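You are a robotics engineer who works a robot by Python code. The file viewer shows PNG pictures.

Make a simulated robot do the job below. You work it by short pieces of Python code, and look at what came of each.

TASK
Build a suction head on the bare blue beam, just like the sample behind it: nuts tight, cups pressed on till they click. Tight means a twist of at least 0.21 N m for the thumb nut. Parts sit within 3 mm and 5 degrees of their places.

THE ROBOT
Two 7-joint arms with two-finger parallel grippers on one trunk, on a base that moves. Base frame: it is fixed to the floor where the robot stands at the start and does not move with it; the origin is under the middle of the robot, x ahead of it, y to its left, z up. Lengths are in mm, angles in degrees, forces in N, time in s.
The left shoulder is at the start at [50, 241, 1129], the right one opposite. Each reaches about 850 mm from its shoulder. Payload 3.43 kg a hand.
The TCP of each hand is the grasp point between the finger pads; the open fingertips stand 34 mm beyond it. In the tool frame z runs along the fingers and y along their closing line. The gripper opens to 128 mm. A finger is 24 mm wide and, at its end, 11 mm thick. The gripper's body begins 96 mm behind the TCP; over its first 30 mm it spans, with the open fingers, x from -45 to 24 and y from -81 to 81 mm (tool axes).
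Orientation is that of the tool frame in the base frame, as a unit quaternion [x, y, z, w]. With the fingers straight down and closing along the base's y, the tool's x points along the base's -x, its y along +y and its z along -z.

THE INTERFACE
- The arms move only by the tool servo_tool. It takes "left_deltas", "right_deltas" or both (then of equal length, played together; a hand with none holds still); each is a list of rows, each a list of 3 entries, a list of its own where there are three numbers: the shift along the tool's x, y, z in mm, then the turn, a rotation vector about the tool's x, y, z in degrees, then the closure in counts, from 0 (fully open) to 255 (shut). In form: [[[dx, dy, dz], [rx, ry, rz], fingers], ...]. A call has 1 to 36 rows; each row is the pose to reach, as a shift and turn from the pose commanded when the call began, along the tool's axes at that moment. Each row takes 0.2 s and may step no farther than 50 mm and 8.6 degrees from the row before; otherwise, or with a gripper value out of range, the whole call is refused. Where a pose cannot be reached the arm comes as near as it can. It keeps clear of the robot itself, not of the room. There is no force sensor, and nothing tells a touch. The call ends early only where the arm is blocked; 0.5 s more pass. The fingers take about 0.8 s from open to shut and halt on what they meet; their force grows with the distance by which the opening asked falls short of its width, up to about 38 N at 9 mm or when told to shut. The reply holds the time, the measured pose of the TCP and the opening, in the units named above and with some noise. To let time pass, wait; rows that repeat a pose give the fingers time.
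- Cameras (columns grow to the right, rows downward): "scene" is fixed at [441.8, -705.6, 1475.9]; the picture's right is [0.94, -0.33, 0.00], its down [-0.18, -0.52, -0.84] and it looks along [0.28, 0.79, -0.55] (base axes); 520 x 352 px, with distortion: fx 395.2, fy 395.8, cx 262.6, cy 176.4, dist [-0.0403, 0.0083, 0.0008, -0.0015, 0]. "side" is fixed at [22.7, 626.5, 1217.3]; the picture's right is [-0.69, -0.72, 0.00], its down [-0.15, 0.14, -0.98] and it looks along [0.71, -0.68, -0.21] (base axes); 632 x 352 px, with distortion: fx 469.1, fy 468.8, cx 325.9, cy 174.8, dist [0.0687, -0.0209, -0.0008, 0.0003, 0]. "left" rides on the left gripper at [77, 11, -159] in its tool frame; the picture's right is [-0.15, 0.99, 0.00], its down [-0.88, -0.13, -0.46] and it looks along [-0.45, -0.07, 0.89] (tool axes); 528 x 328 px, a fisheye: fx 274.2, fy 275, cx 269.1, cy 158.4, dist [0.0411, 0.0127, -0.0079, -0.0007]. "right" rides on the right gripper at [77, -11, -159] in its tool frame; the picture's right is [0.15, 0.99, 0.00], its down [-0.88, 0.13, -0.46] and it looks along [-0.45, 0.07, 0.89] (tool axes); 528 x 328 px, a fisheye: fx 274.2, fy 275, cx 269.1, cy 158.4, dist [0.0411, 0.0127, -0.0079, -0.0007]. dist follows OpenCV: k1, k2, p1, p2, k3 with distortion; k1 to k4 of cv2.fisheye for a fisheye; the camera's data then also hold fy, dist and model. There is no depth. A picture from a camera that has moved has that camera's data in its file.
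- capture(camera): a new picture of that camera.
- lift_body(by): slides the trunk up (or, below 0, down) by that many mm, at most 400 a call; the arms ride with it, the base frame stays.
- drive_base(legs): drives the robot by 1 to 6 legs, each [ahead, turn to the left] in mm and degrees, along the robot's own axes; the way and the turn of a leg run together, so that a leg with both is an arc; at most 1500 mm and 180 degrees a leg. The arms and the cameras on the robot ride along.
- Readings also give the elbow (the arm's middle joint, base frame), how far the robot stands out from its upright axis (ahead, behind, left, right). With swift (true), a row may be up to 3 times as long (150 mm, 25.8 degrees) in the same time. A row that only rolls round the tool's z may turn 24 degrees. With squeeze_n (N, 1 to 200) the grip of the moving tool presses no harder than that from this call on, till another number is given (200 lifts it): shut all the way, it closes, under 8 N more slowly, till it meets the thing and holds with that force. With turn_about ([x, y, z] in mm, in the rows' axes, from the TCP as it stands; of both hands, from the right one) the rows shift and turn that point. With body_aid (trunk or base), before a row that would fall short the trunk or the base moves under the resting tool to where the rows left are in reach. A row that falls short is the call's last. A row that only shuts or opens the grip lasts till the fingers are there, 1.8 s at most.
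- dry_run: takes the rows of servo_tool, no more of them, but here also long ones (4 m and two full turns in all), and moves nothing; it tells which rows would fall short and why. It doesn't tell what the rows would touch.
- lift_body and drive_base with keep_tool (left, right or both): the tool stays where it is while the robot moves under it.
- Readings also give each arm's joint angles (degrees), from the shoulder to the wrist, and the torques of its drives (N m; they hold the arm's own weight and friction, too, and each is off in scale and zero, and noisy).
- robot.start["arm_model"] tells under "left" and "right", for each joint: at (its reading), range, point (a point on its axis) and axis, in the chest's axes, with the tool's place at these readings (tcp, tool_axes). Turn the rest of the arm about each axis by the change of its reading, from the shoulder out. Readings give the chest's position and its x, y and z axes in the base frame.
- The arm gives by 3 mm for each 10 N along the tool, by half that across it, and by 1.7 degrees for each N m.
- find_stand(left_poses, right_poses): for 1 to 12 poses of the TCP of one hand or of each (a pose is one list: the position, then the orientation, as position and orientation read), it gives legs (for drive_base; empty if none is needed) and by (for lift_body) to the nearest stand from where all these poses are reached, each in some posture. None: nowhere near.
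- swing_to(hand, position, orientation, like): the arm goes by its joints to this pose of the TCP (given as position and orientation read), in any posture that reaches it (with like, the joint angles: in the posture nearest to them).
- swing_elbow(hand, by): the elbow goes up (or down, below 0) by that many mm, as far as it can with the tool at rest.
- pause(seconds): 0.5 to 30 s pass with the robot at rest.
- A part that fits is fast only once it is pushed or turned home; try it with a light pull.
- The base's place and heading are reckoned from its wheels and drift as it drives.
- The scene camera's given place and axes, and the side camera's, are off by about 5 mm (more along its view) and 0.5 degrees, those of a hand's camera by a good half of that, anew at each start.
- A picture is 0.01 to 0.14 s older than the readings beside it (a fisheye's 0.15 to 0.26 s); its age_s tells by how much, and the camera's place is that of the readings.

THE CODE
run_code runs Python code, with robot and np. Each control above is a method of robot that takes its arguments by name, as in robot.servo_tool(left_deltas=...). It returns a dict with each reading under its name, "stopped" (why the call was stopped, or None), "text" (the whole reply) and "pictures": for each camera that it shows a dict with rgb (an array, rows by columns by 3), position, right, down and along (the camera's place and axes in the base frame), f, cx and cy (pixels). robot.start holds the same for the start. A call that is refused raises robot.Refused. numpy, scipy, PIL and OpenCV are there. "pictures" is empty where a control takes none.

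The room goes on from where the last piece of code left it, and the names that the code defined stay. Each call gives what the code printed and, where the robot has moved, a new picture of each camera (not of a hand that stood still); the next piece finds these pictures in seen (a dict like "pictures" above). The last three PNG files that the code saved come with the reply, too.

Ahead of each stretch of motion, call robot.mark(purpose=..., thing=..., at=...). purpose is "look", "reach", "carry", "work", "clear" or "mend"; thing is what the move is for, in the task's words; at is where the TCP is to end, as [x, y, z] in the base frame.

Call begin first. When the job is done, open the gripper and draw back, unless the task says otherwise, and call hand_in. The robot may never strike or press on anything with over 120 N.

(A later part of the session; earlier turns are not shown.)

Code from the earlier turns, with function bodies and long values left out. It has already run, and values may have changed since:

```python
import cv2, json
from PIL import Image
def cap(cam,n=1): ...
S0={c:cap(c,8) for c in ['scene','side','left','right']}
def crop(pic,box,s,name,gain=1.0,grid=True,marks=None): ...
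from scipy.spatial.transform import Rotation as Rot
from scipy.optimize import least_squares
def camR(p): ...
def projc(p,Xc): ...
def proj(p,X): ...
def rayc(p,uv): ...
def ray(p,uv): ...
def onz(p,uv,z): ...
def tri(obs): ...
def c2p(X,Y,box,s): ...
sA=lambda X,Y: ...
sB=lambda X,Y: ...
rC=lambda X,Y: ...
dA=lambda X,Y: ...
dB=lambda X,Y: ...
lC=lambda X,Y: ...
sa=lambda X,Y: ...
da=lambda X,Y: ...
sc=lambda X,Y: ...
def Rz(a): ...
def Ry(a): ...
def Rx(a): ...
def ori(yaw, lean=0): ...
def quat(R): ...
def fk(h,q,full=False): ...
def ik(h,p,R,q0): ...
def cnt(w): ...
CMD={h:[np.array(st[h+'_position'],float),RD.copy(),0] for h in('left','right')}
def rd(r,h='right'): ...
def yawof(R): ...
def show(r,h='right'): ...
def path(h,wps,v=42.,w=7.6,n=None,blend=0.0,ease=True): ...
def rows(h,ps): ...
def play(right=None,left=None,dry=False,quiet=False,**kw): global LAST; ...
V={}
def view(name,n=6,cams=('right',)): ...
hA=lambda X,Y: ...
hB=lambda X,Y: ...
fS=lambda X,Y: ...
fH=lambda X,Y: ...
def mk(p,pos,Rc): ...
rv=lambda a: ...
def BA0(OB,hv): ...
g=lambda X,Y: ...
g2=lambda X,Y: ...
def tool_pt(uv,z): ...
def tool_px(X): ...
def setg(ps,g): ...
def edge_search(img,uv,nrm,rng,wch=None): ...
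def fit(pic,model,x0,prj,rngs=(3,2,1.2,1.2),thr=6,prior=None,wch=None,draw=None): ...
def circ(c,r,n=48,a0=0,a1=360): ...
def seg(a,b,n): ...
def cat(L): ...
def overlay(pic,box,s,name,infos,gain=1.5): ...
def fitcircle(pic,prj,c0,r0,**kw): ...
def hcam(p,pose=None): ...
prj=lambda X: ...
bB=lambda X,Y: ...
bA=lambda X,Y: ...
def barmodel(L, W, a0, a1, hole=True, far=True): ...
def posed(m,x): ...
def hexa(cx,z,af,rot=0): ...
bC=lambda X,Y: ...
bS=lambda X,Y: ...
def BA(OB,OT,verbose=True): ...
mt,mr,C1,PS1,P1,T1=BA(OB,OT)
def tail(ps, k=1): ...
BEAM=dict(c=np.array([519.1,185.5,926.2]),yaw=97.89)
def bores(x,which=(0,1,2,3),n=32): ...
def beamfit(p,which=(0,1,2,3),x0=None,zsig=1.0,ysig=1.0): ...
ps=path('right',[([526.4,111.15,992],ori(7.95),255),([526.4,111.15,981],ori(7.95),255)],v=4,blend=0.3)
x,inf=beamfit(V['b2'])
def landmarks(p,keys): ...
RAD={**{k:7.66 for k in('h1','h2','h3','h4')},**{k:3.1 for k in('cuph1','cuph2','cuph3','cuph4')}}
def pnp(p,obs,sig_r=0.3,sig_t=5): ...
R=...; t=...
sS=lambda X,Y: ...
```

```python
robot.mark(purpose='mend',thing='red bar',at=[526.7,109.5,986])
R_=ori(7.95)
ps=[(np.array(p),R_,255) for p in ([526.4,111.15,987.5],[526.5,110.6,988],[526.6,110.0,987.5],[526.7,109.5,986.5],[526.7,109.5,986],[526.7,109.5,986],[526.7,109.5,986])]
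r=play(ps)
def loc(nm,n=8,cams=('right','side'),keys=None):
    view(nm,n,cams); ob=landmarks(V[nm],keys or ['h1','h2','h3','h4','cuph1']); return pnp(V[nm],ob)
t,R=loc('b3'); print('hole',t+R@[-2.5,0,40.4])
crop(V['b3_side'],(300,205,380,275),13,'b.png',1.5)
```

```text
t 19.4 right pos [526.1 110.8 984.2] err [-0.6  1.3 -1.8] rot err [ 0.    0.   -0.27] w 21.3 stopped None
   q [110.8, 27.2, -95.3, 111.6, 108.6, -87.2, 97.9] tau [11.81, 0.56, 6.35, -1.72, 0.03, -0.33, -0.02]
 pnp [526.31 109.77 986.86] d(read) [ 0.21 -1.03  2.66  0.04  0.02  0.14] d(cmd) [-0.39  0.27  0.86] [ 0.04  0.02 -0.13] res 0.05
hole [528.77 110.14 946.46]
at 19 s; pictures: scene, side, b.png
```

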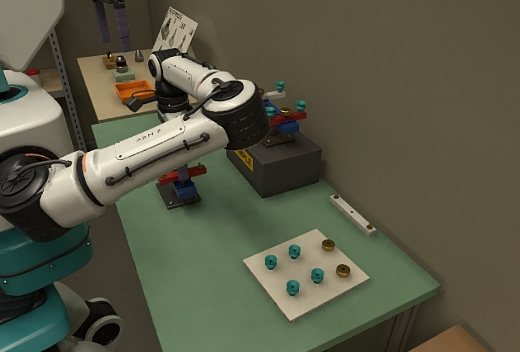

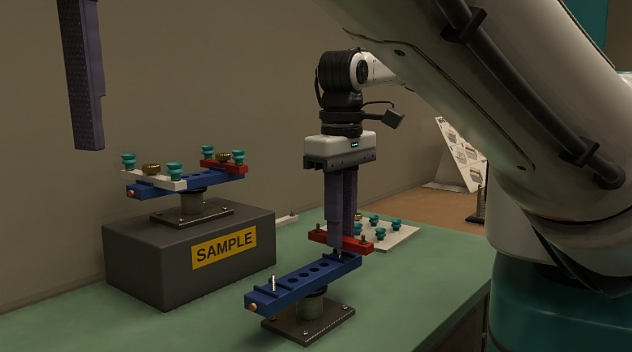

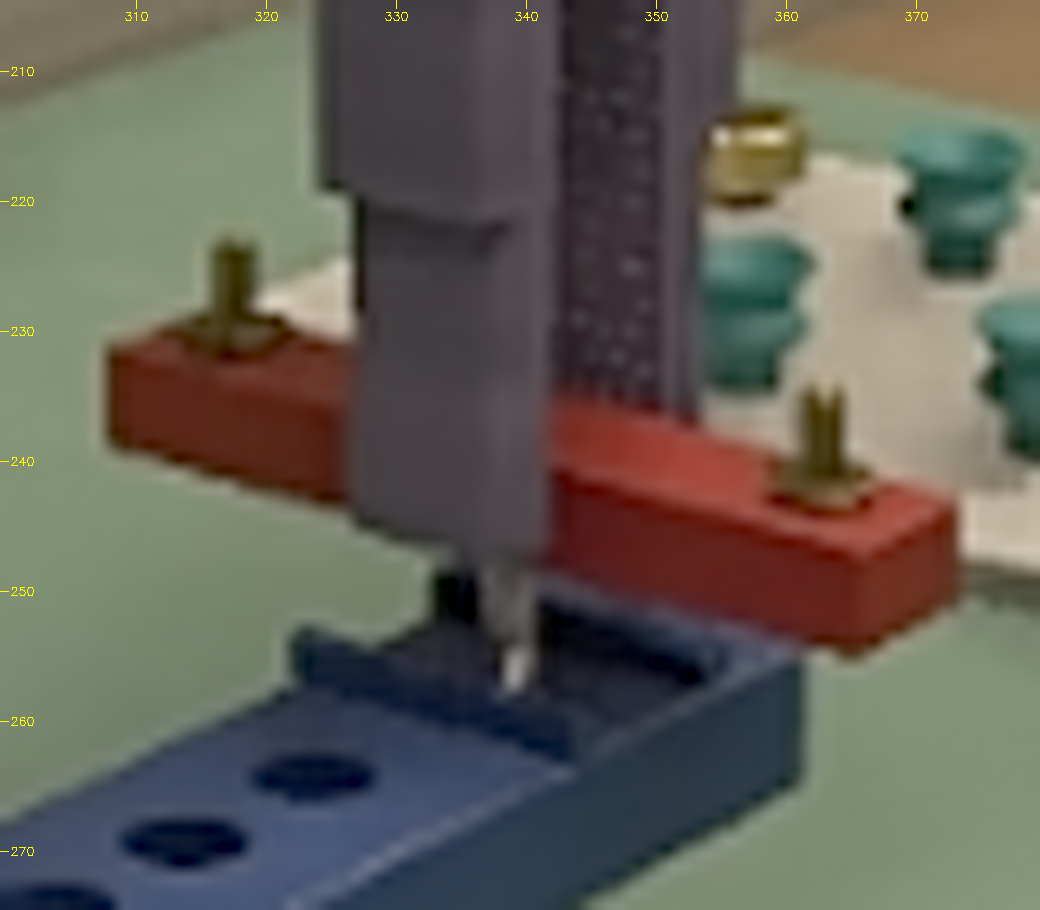

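```python
robot.mark(purpose='carry',thing='red bar',at=[527.2,110.3,965])
ps=path('right',[([527.2,110.3,982],ori(8.0),255),([527.2,110.3,965],ori(8.0),255)],v=5,blend=0.3)
r=play(tail(ps,2)); print(len(ps))
t,R=loc('b4'); print('hole',t+R@[-2.5,0,40.4])
crop(V['b4_side'],(300,215,380,285),13,'b.png',1.5)
crop(V['b4'],(210,45,340,215),6,'a.png',1.6)
```

```text
t 21.3 right pos [526.6 110.1 968.9] err [-0.6 -0.2  3.9] rot err [-0.11 -0.01 -0.32] w 21.3 stopped None
   q [109.4, 27.0, -97.4, 112.2, 106.7, -85.1, 98.1] tau [8.43, -0.02, 3.14, -1.12, -0.68, -0.02, -0.03]
7
 pnp [526.49 110.49 969.48] d(read) [-0.11  0.39  0.58 -0.03  0.18  0.13] d(cmd) [-0.71  0.19  4.48] [-0.14  0.17 -0.19] res 0.09
hole [528.85 110.73 929.08]
at 21 s; pictures: scene, right, side, b.png, a.png
```

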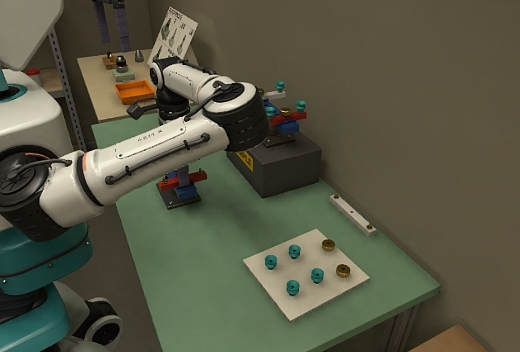

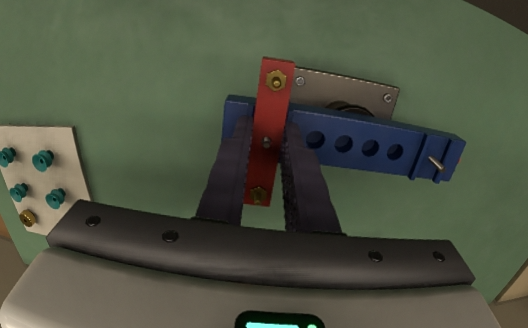

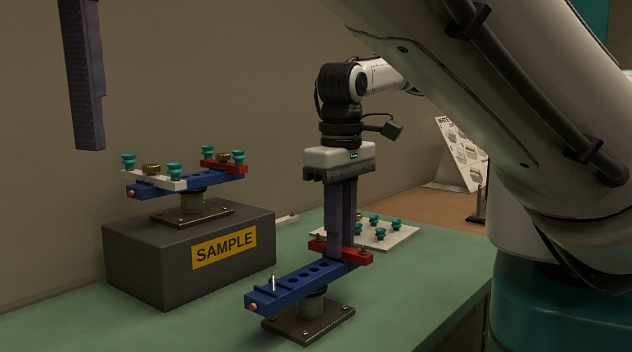

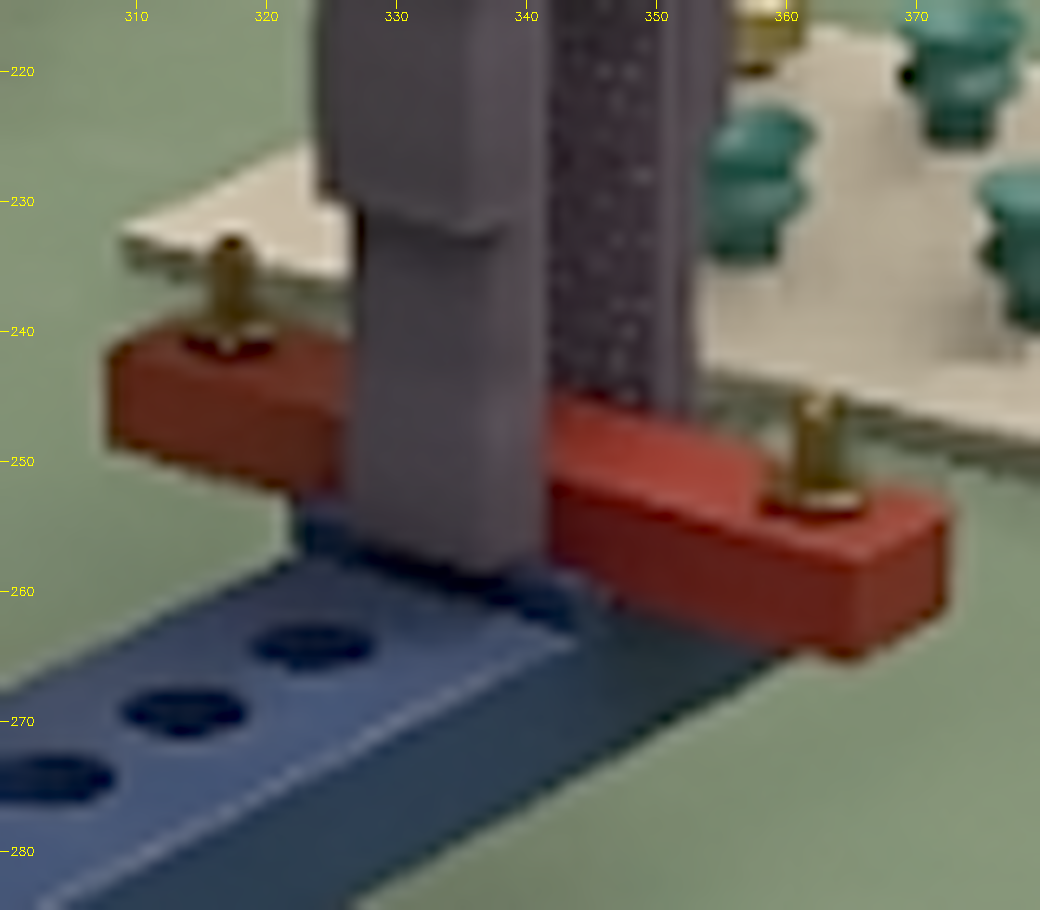

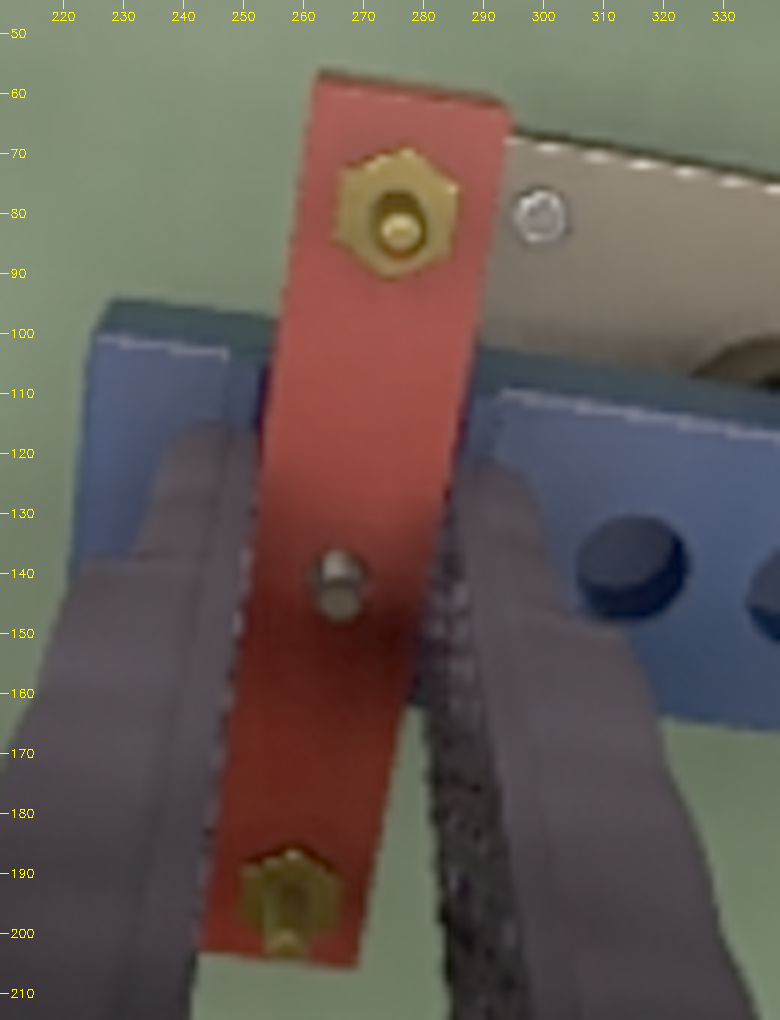

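```python
BY=97.95; BC=np.array([519.1,185.5,926.2]); RB=Rz(BY-90)   # beam frame: x across (away from robot), y along (to the left)
def B2W(X): return np.atleast_2d(np.array(X,float))@RB.T+BC
def W2B(X): return (np.atleast_2d(np.array(X,float))-BC)@RB
def rect(pic,cam,xr,yr,z,s=10,gain=1.5,f=B2W):
    xs=np.arange(xr[0],xr[1],1/s); ys=np.arange(yr[0],yr[1],1/s)
    G=np.stack(np.meshgrid(xs,ys,indexing='ij'),-1).reshape(-1,2)
    uv=proj(cam,f(np.c_[G,np.full(len(G),z)])).reshape(len(xs),len(ys),2).astype(np.float32)
    c=cv2.remap(pic['rgbf'],uv[...,0],uv[...,1],cv2.INTER_CUBIC)
    c=np.ascontiguousarray(np.clip(255*(np.clip(c,0,255)/255)**(1/gain),0,255).astype(np.uint8))
    for y in range(int(np.ceil(yr[0]/5))*5,int(yr[1]),5):
        X=int((y-yr[0])*s); cv2.line(c,(X,0),(X,10),(255,255,0),1); cv2.putText(c,str(y),(X-12,22),cv2.FONT_HERSHEY_SIMPLEX,0.4,(255,255,0),1)
    for x in range(int(np.ceil(xr[0]/5))*5,int(xr[1]),5):
        Y=int((x-xr[0])*s); cv2.line(c,(0,Y),(10,Y),(255,255,0),1); cv2.putText(c,str(x),(12,Y+4),cv2.FONT_HERSHEY_SIMPLEX,0.4,(255,255,0),1)
    return c
cam0=hcam(V['b0'],V['b0']['pose'])
Image.fromarray(rect(V['b0'],cam0,(-27,27),(-100,-50),0,18)).save('a.png')
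cam4=hcam(V['b4'],V['b4']['pose'])
Image.fromarray(rect(V['b4'],cam4,(-30,20),(-115,-45),4.5,16,1.9)).save('b.png')
# bar thickness from the side view
t,R=V['b1']['pose']; cN=t+R@np.array([55,11,26.4])
print(proj(C1['side'],[cN,cN-[0,0,12],cN-[0,0,14]]),sS(842,478),sS(838,583))
t,R=V['b4']['pose']
tips=[t+R@np.array([sx*12,21.7,34]) for sx in(1,-1)]
ribs=B2W([[sx*20,y,z] for sx in(1,-1) for y in(-75+12,-75+16,-75-12,-75-16) for z in(0,4)])
crop(S0['side'],(315,235,370,272),20,'c.png',1.6,marks=proj(C1['side'],ribs))
print(W2B([P1['studR_top'],P1['studL_top']]))
```

```text
[[364.1  241.45]
 [363.97 248.96]
 [363.95 250.21]] (364.2692307692308, 241.26923076923077) (363.96153846153845, 249.34615384615384)
[[  0.13 -75.05  22.62]
 [  0.4   74.17  22.61]]
at 21 s; pictures: a.png, b.png, c.png
```

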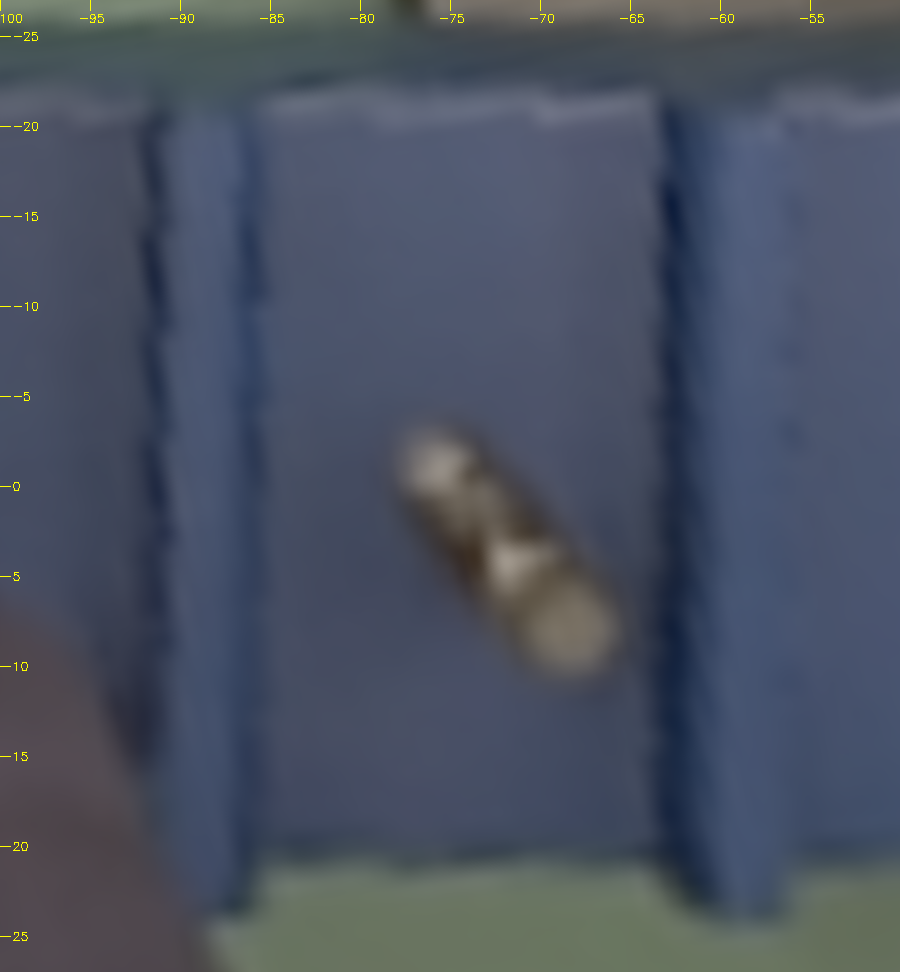

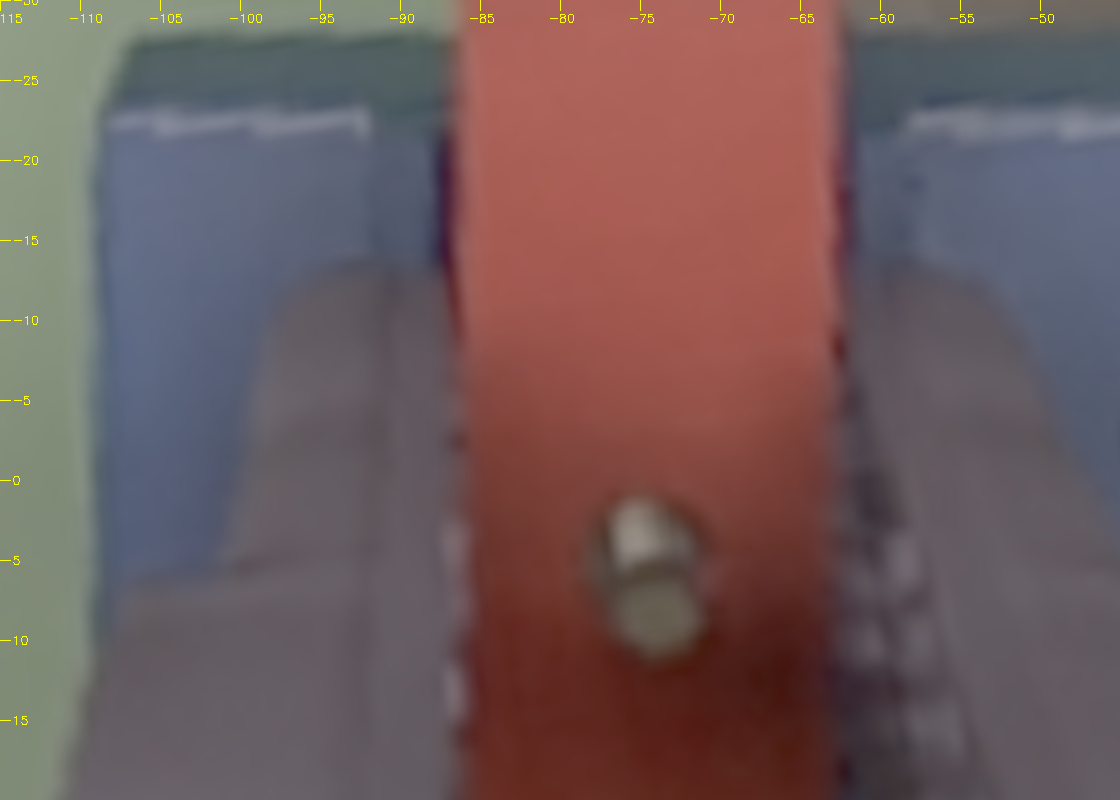

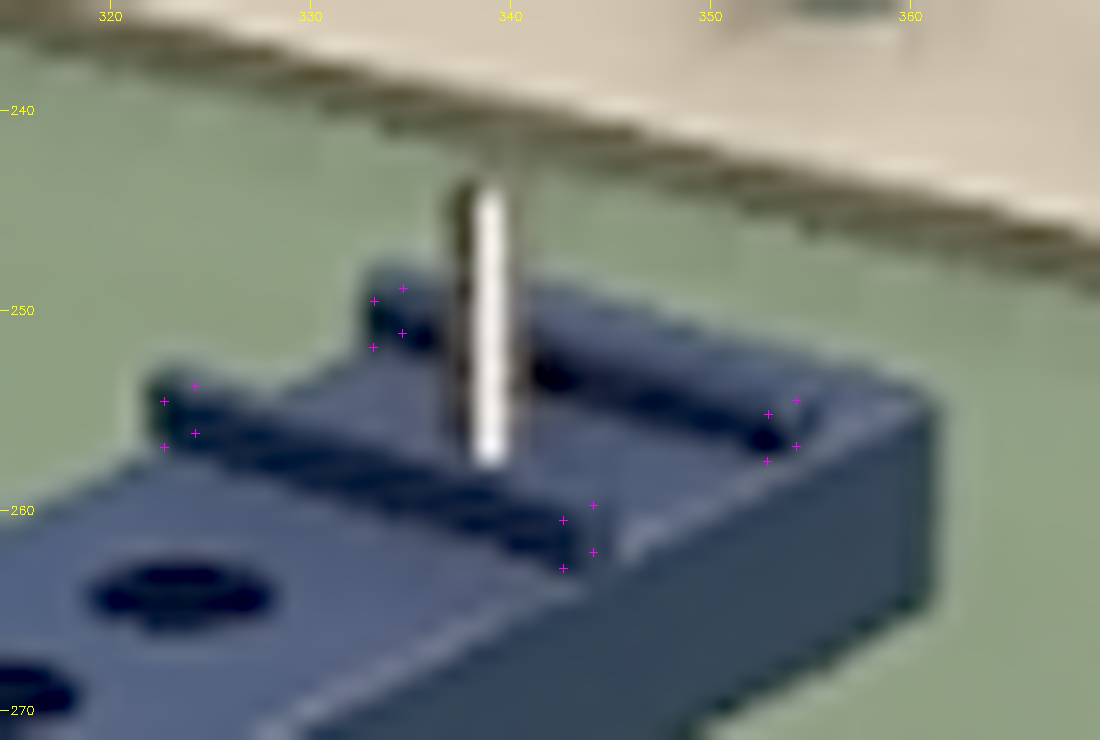

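```python
ims=[]
for nm in['b1','b4']:
    t,R=V[nm]['pose']
    tips=[t+R@np.array([sx*12,y,z]) for sx in(1,-1) for y in (21.7,) for z in(34,38)]+[t+R@np.array([12,10.7,34])]
    bar=[t+R@np.array([x,11,z]) for x in(55,30,-30,-60) for z in(26.4,38.4,40.4)]
    y0=225 if nm=='b1' else 240
    ims.append(crop(V[nm+'_side'],(303,y0,375,y0+30),16,None,1.8,marks=proj(C1['side'],tips+bar)))
Image.fromarray(np.vstack(ims)).save('a.png')
```

```text
at 21 s; pictures: a.png
```

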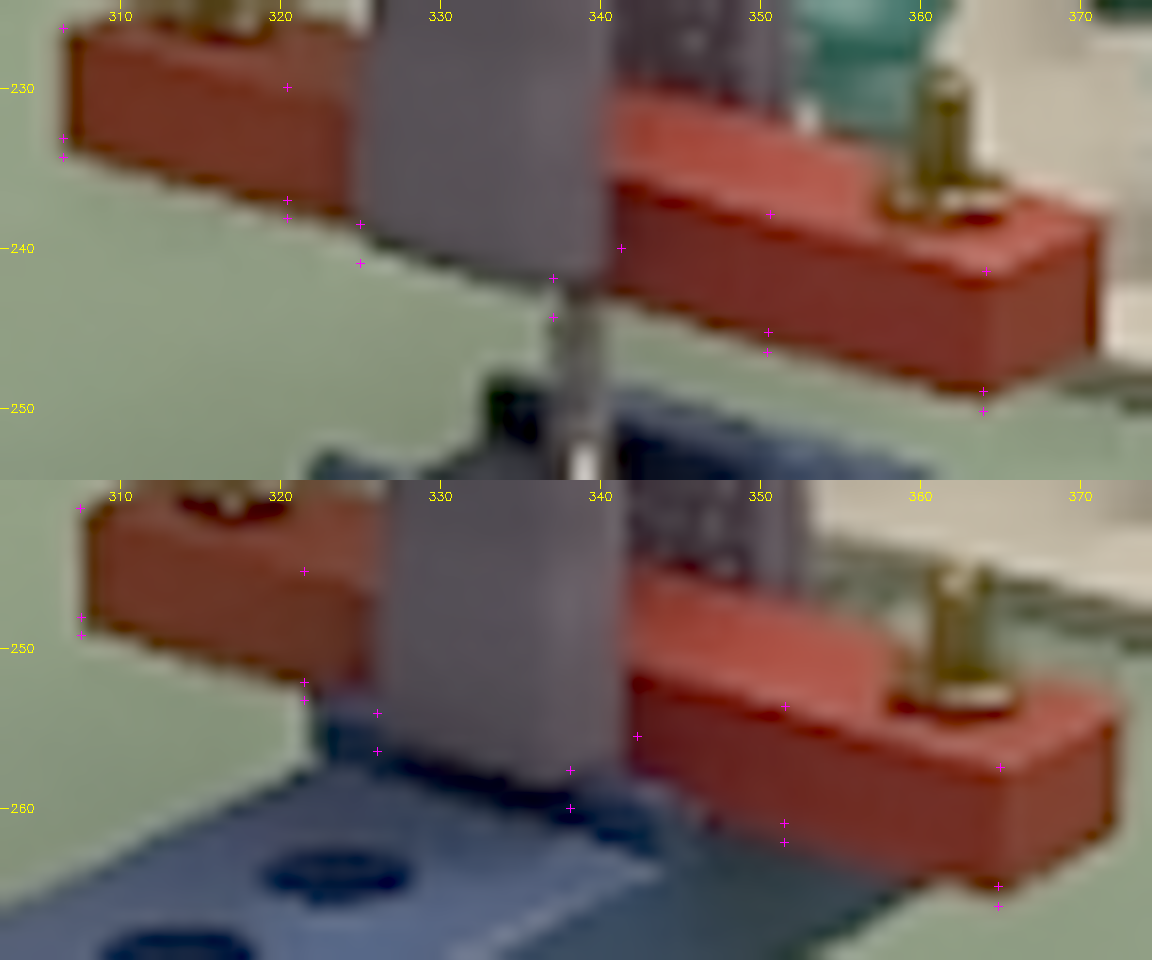

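```python
R_=ori(8.1)
ps=[(np.array(p),R_,255) for p in ([527.6,110.6,966.5],[527.9,110.9,966.5],[527.9,110.9,965.5],[527.9,110.9,965.5],[527.9,110.9,965.5])]
r=play(ps)
t,R=loc('b5'); print('hole',t+R@[-2.5,0,39.4])
crop(V['b5_side'],(300,215,380,285),13,'b.png',1.5)
```

```text
t 22.4 right pos [526.6 110.1 968.9] err [-1.3 -0.8  3.4] rot err [-0.11 -0.01 -0.42] w 21.3 stopped None
   q [109.4, 27.0, -97.4, 112.1, 106.7, -85.1, 98.1] tau [9.38, 0.39, 3.99, -1.81, -0.93, 0.35, -0.03]
 pnp [526.5  110.53 969.44] d(read) [-0.1   0.43  0.54 -0.06  0.17  0.12] d(cmd) [-1.4  -0.37  3.94] [-0.17  0.16 -0.29] res 0.1
hole [528.86 110.76 930.04]
at 22 s; pictures: scene, side, b.png
```

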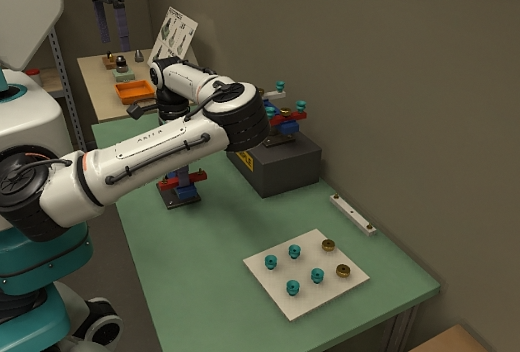

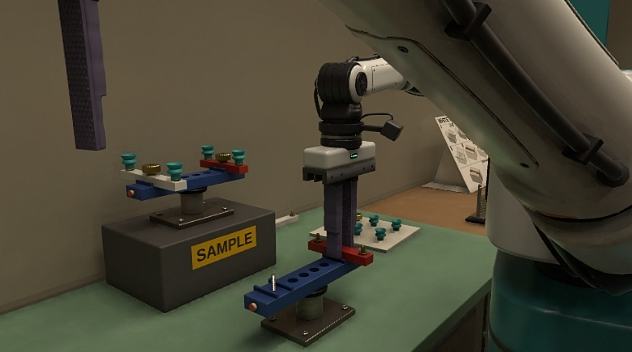

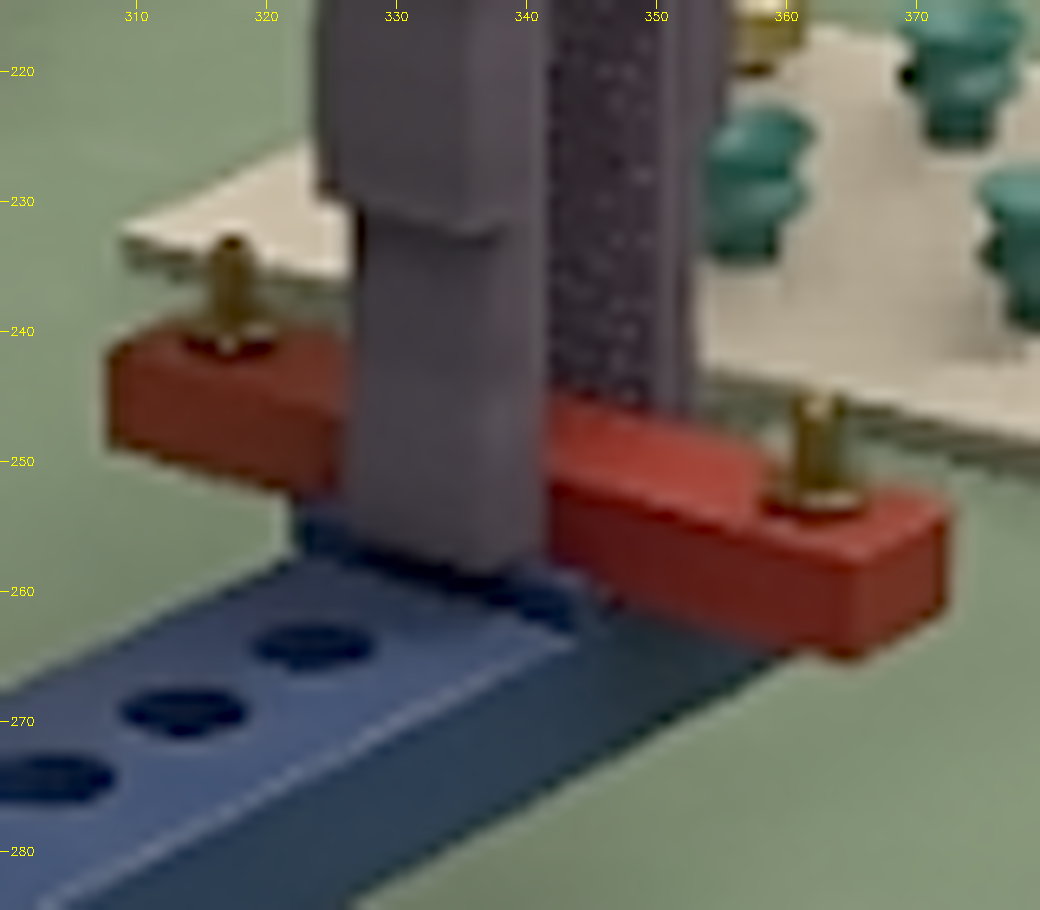

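```python
robot.mark(purpose='clear',thing='red bar',at=[527.4,110.6,971])
ps=[(np.array([527.4,110.6,969.5]),R_,255),(np.array([527.4,110.6,969.5]),R_,cnt(36)),(np.array([527.4,110.6,969.5]),R_,cnt(36))]
r=play(ps)
t,R=loc('b6'); 
crop(V['b6_side'],(300,215,380,285),13,'b.png',1.5)
crop(V['b6'],(210,45,340,215),6,'a.png',1.6)
```

```text
t 23.5 right pos [527.3 111.4 968.7] err [-0.1  0.8 -0.8] rot err [-0.11 -0.01 -0.42] w 36.0 stopped None
   q [109.5, 26.8, -97.3, 112.1, 106.7, -85.2, 98.2] tau [11.35, 0.25, 6.33, -1.42, -0.11, -0.08, 0.01]
drop h4 7.66 0.07
 pnp [526.78 111.67 969.39] d(read) [-0.52  0.27  0.69 -0.05  0.1   0.07] d(cmd) [-0.62  1.07 -0.11] [-0.16  0.09 -0.35] res 0.06
at 24 s; pictures: scene, right, side, b.png, a.png
```

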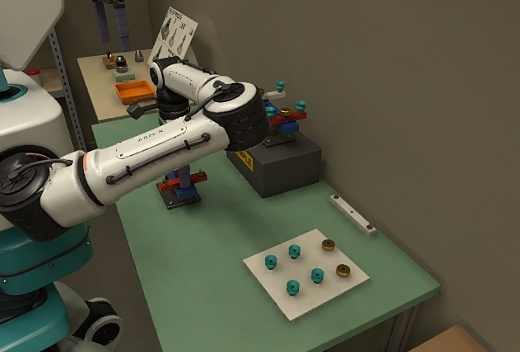

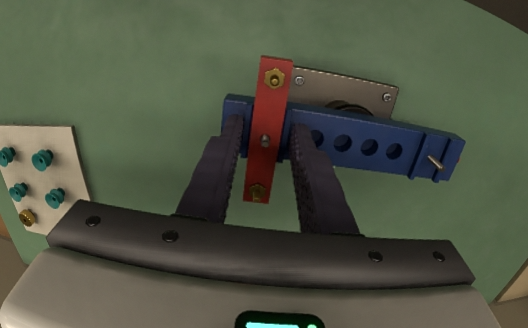

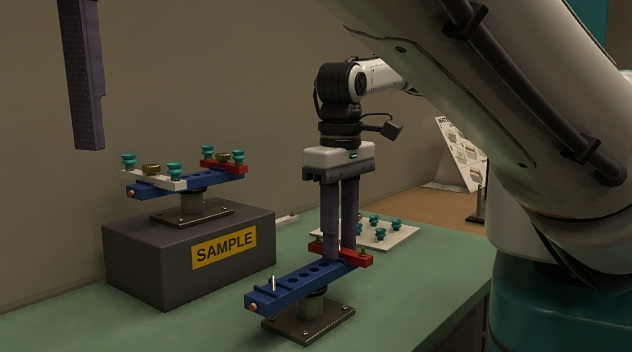

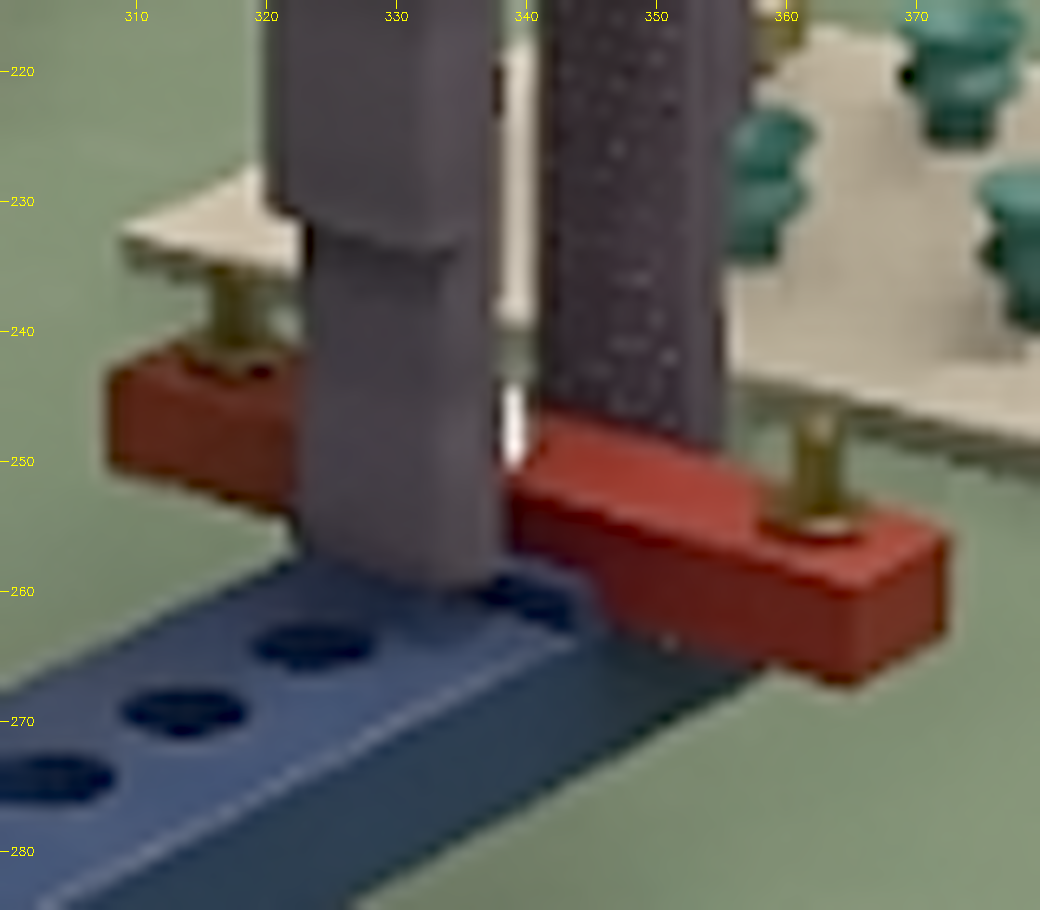

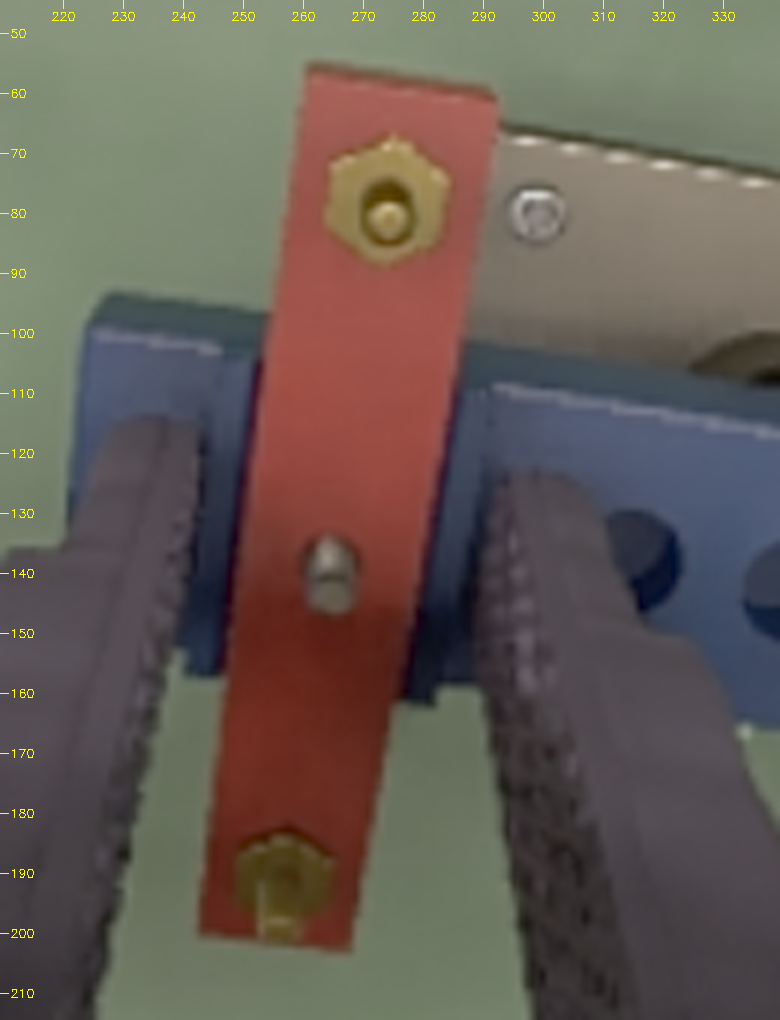

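```python
crop(V['b0_left'],(290,10,440,250),4,'a.png',2.4)
crop(V['b0_left'],(0,140,130,328),6,'b.png',1.8)
crop(V['b0'],(0,0,528,328),2.2,'c.png',2.2)
for k in ['whitebarbR','whitebarbL','nut1','nut2','matFL','boxNR','Rcorner']: print(k,P1[k])
sc_=C1['scene']
print('table rear',onz(sc_,[sc(843,811),sc(470,480),sc(130,168)],848.5))
print('white',onz(sc_,[sB(818,189),sB(664,80),sB(945,333),sB(991,311)],862.1),onz(sc_,[sB(710,85),sB(942,295)],864))
print('box far',onz(sc_,[c2p(780,555,(210,70),7)],P1['boxNR'][2]))
```

```text
whitebarbR [ 921.01 -116.29  876.01]
whitebarbL [904.85  18.2  873.2 ]
nut1 [ 799.51 -142.37  872.37]
nut2 [ 794.38 -220.42  872.1 ]
matFL [805.61 -70.93 854.74]
boxNR [727.22  89.27 955.49]
Rcorner [ 751.67  129.9  1049.42]
table rear [[ 974.31 -307.69  848.5 ]
 [ 947.53 -118.    848.5 ]
 [ 918.25  129.26  848.5 ]]
white [[ 911.66  -50.91  862.1 ]
 [ 889.8    25.41  862.1 ]
 [ 913.28 -132.21  862.1 ]
 [ 933.89 -127.69  862.1 ]] [[ 903.22   14.77  864.  ]
 [ 921.19 -117.    864.  ]]
box far [[898.76 111.18 955.49]]
at 24 s; pictures: a.png, b.png, c.png
```

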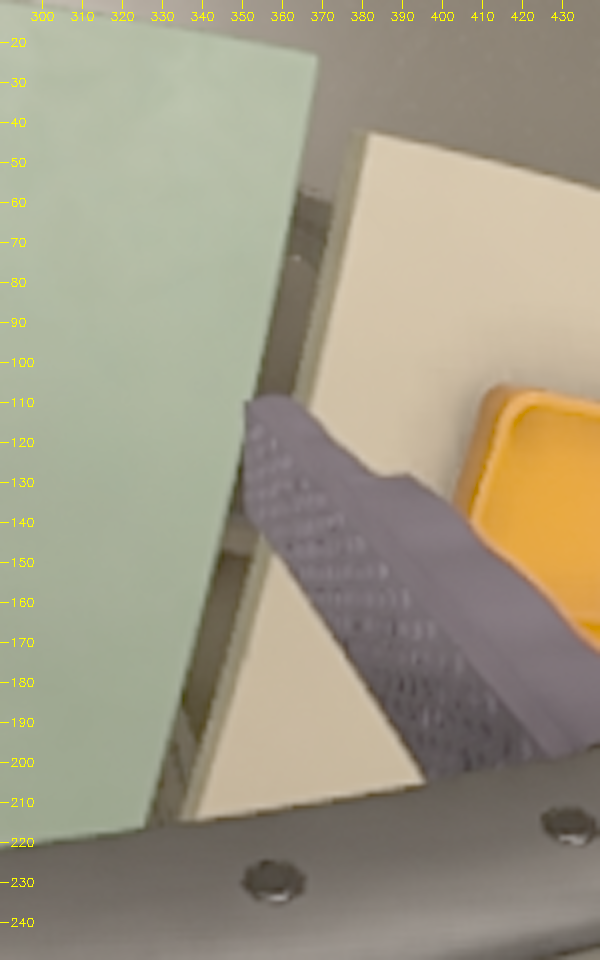

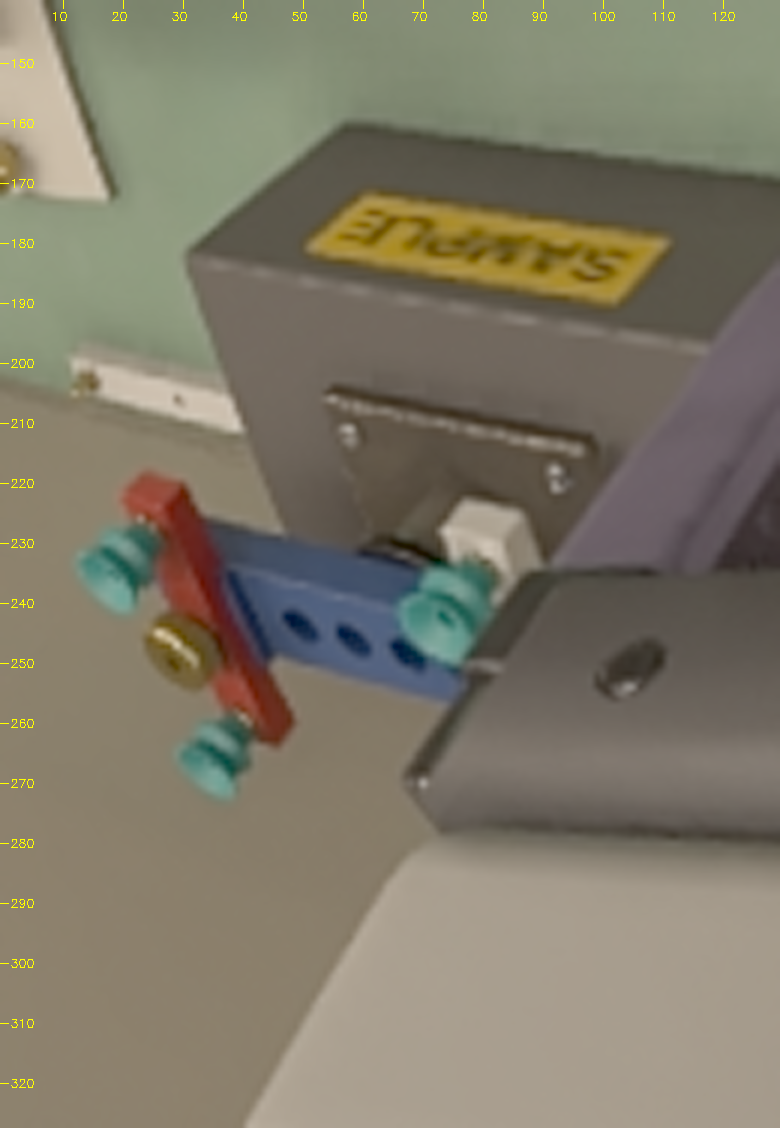

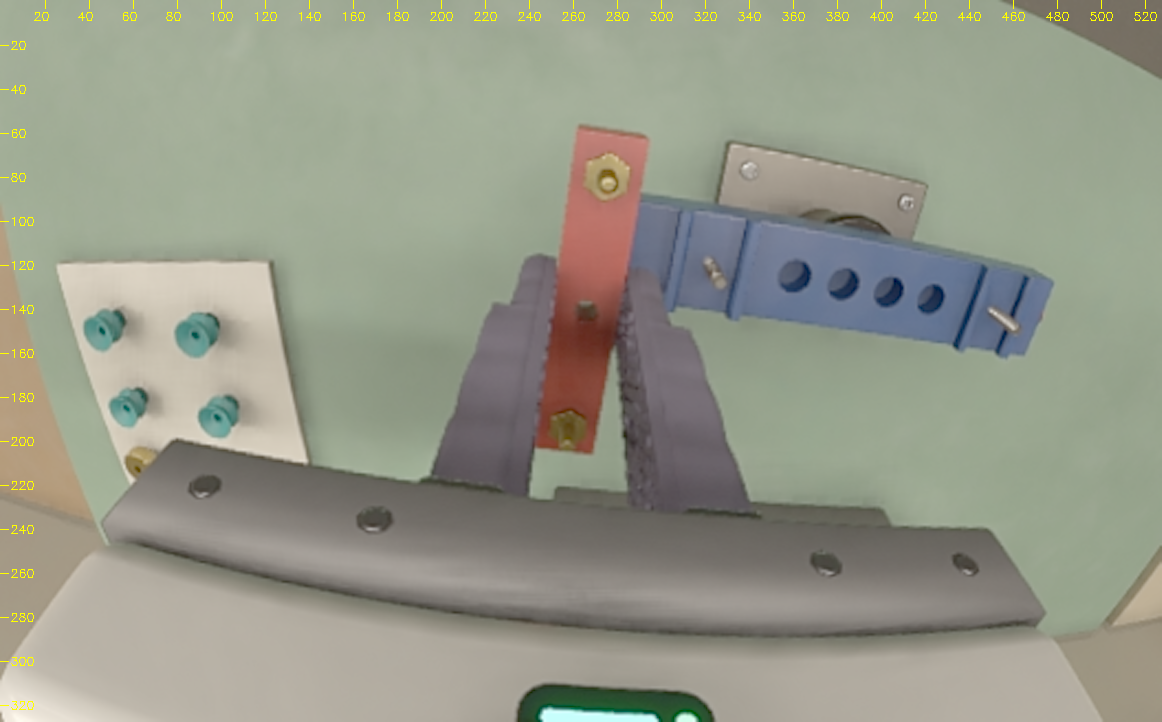

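```python
L=V['b0_left']; n_=np.array([np.cos(np.radians(7.4)),np.sin(np.radians(7.4)),0])
wb=np.array([912,-51,862.])
for uv in[(349,138),(349,142),(348.5,144),(348,148)]:
    for z in (0,80,100):
        X=onz(L,uv,z); print(uv,z,X,round((X-wb)@n_,1))
print('table rear',[(np.array(X)-wb)@n_ for X in([974.3,-307.7,848],[947.5,-118,848],[918.3,129.3,848])])
print(onz(L,(369,23),848.5),onz(C1['scene'],(92,126),848.5))
crop(L,(330,120,370,170),16,'a.png',2.6)
```

```text
(349, 138) 0 [ 789.57 1095.67    0.  ] 26.3
(349, 138) 80 [ 763.41 1062.41   80.  ] -4.0
(349, 138) 100 [ 756.86 1054.1   100.  ] -11.5
(349, 142) 0 [ 811.86 1104.39    0.  ] 49.5
(349, 142) 80 [ 784.37 1070.62   80.  ] 17.9
(349, 142) 100 [ 777.5  1062.18  100.  ] 10.0
(348.5, 144) 0 [ 823.85 1106.02    0.  ] 61.6
(348.5, 144) 80 [ 795.65 1072.15   80.  ] 29.3
(348.5, 144) 100 [ 788.6  1063.68  100.  ] 21.2
(348, 148) 0 [ 847.31 1112.16    0.  ] 85.7
(348, 148) 80 [ 817.72 1077.93   80.  ] 51.9
(348, 148) 100 [ 810.32 1069.37  100.  ] 43.5
table rear [np.float64(28.719283775006122), np.float64(26.575021293903), np.float64(29.469374385947997)]
[289.63 704.51 848.5 ] [292.13 693.83 848.5 ]
at 24 s; pictures: a.png
```

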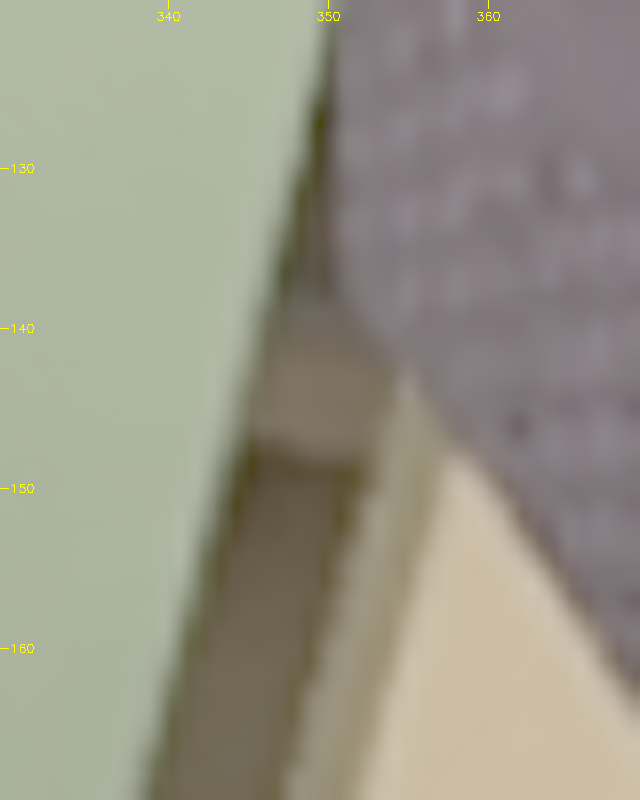

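```python
TIP=36.5
Rb=ori(7.6,15); barb=np.array([921,-116.5,868.]); tb=barb-TIP*Rb[:,2]; hv_=tb-32*Rb[:,2]
g=cnt(36)
ps=path('right',[([527.4,110.6,1015],ori(8),g),([690,-50,1000],ori(7.6,7),g),(hv_,Rb,g)],v=40,blend=0.9)
print(len(ps),tb,hv_); play(ps+[(tb,Rb,g)],dry=True)
print(np.array([p[0] for p in ps]))
robot.mark(purpose='reach',thing='white bar',at=tb.round(1).tolist())
r=play(tail(ps,2))
view('w0',8,('right','side','scene'))
crop(V['w0'],(180,50,480,230),4,'a.png',1.3)
```

```text
15 [ 911.64 -117.75  903.26] [ 903.43 -118.84  934.17]
every row is in reach
[[ 527.4   110.6   979.11]
 [ 532.27  105.79 1000.63]
 [ 550.53   87.76 1012.44]
 [ 578.07   60.56 1010.33]
 [ 605.91   33.06 1007.76]
 [ 633.75    5.56 1005.19]
 [ 661.59  -21.94 1002.62]
 [ 691.39  -45.52  997.97]
 [ 725.08  -61.32  989.18]
 [ 760.89  -72.87  978.13]
 [ 796.71  -84.42  967.09]
 [ 832.52  -95.97  956.04]
 [ 868.32 -107.52  945.  ]
 [ 894.65 -116.01  936.87]
 [ 903.43 -118.84  934.17]]
t 27.0 right pos [ 902.3 -120.4  933.2] err [-1.13 -1.56 -0.97] rot err [ 0.27  0.28 -0.16] w 36.0 stopped None
   q [99.2, 46.6, -100.9, 58.9, 90.9, -76.3, 27.8] tau [14.87, -1.08, 5.81, -0.44, -0.33, 0.24, 0.04]
at 27 s; pictures: scene, right, side, a.png
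```

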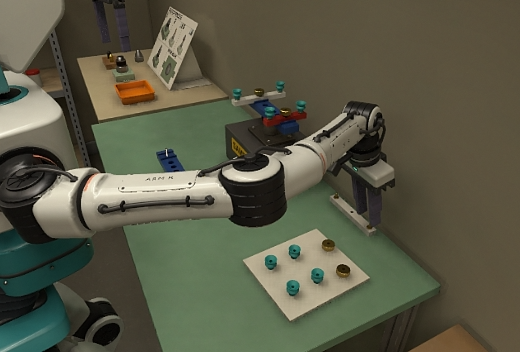

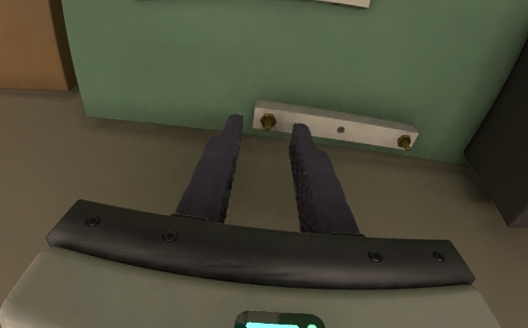

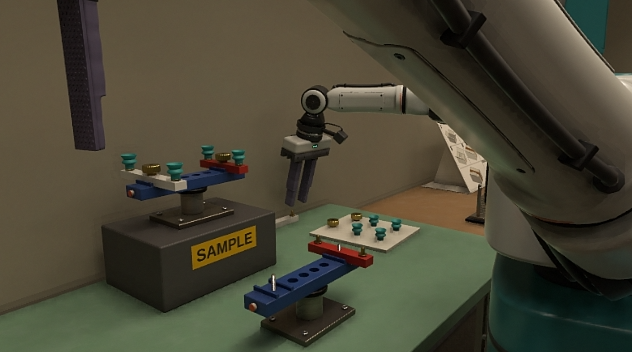

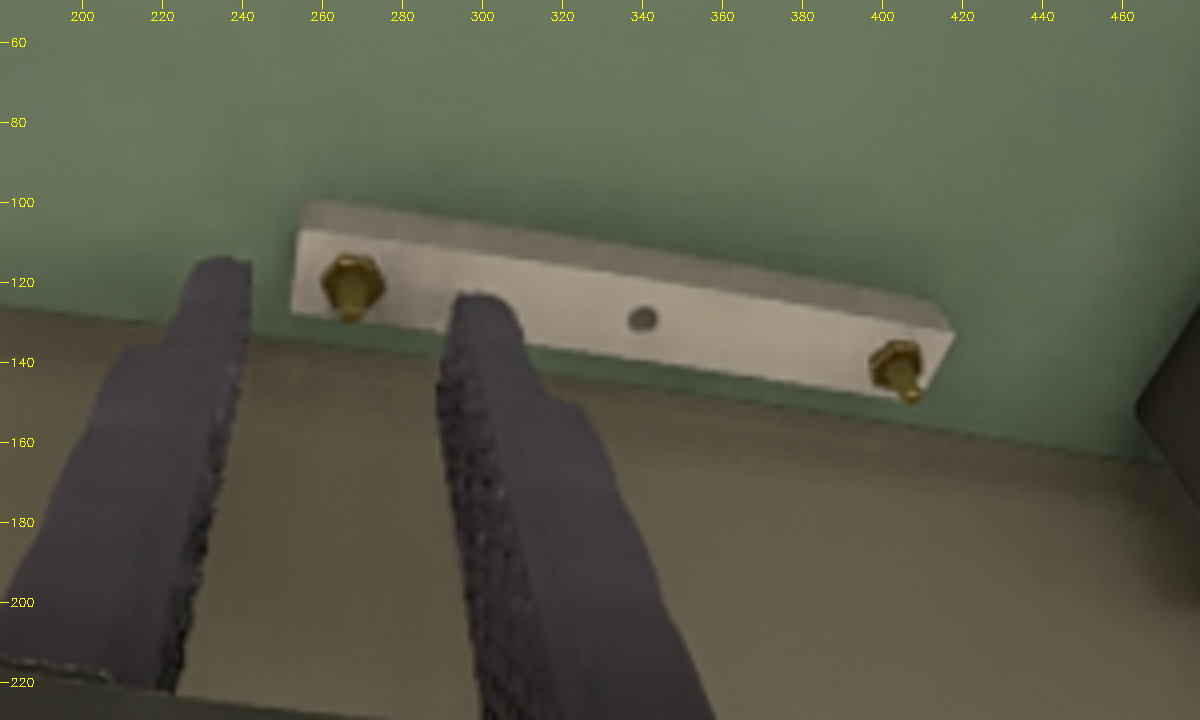

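```python
p=V['w0']; w4=lambda X,Y:c2p(X,Y,(180,50),4)
for pose in (p['cmd'],p['tcp']):
    cam=hcam(p,pose)
    print('hole',onz(cam,w4(643,319),862.1),'tips',onz(cam,[w4(351,313),w4(911,394)],875.4),'corners',onz(cam,[w4(298,229),w4(290,310),w4(956,335)],862.1))
t,R=p['tcp']
tips=[t+R@np.array([sx*12,sy*y,TIP]) for sx in(1,-1) for sy in(1,-1) for y in (18,29)]
crop(V['w0_side'],(270,185,320,230),20,'a.png',1.8,marks=proj(C1['side'],tips+[P1['whitebarbR']]))
crop(V['w0_scene'],(345,195,395,245),20,'b.png',1.8,marks=proj(C1['scene'],tips+[P1['whitebarbR']]))
crop(p,(245,95,310,140),16,'c.png',1.5)
```

```text
hole [915.71 -47.85 862.1 ] tips [[ 925.26 -114.24  875.4 ]
 [ 906.08   18.05  875.4 ]] corners [[ 916.53 -129.05  862.1 ]
 [ 937.84 -125.59  862.1 ]
 [ 894.05   30.13  862.1 ]]
hole [914.02 -49.43 862.1 ] tips [[ 923.13 -115.75  875.4 ]
 [ 904.85   16.49  875.4 ]] corners [[ 914.36 -130.38  862.1 ]
 [ 935.51 -127.01  862.1 ]
 [ 892.88   28.77  862.1 ]]
at 27 s; pictures: a.png, b.png, c.png
```

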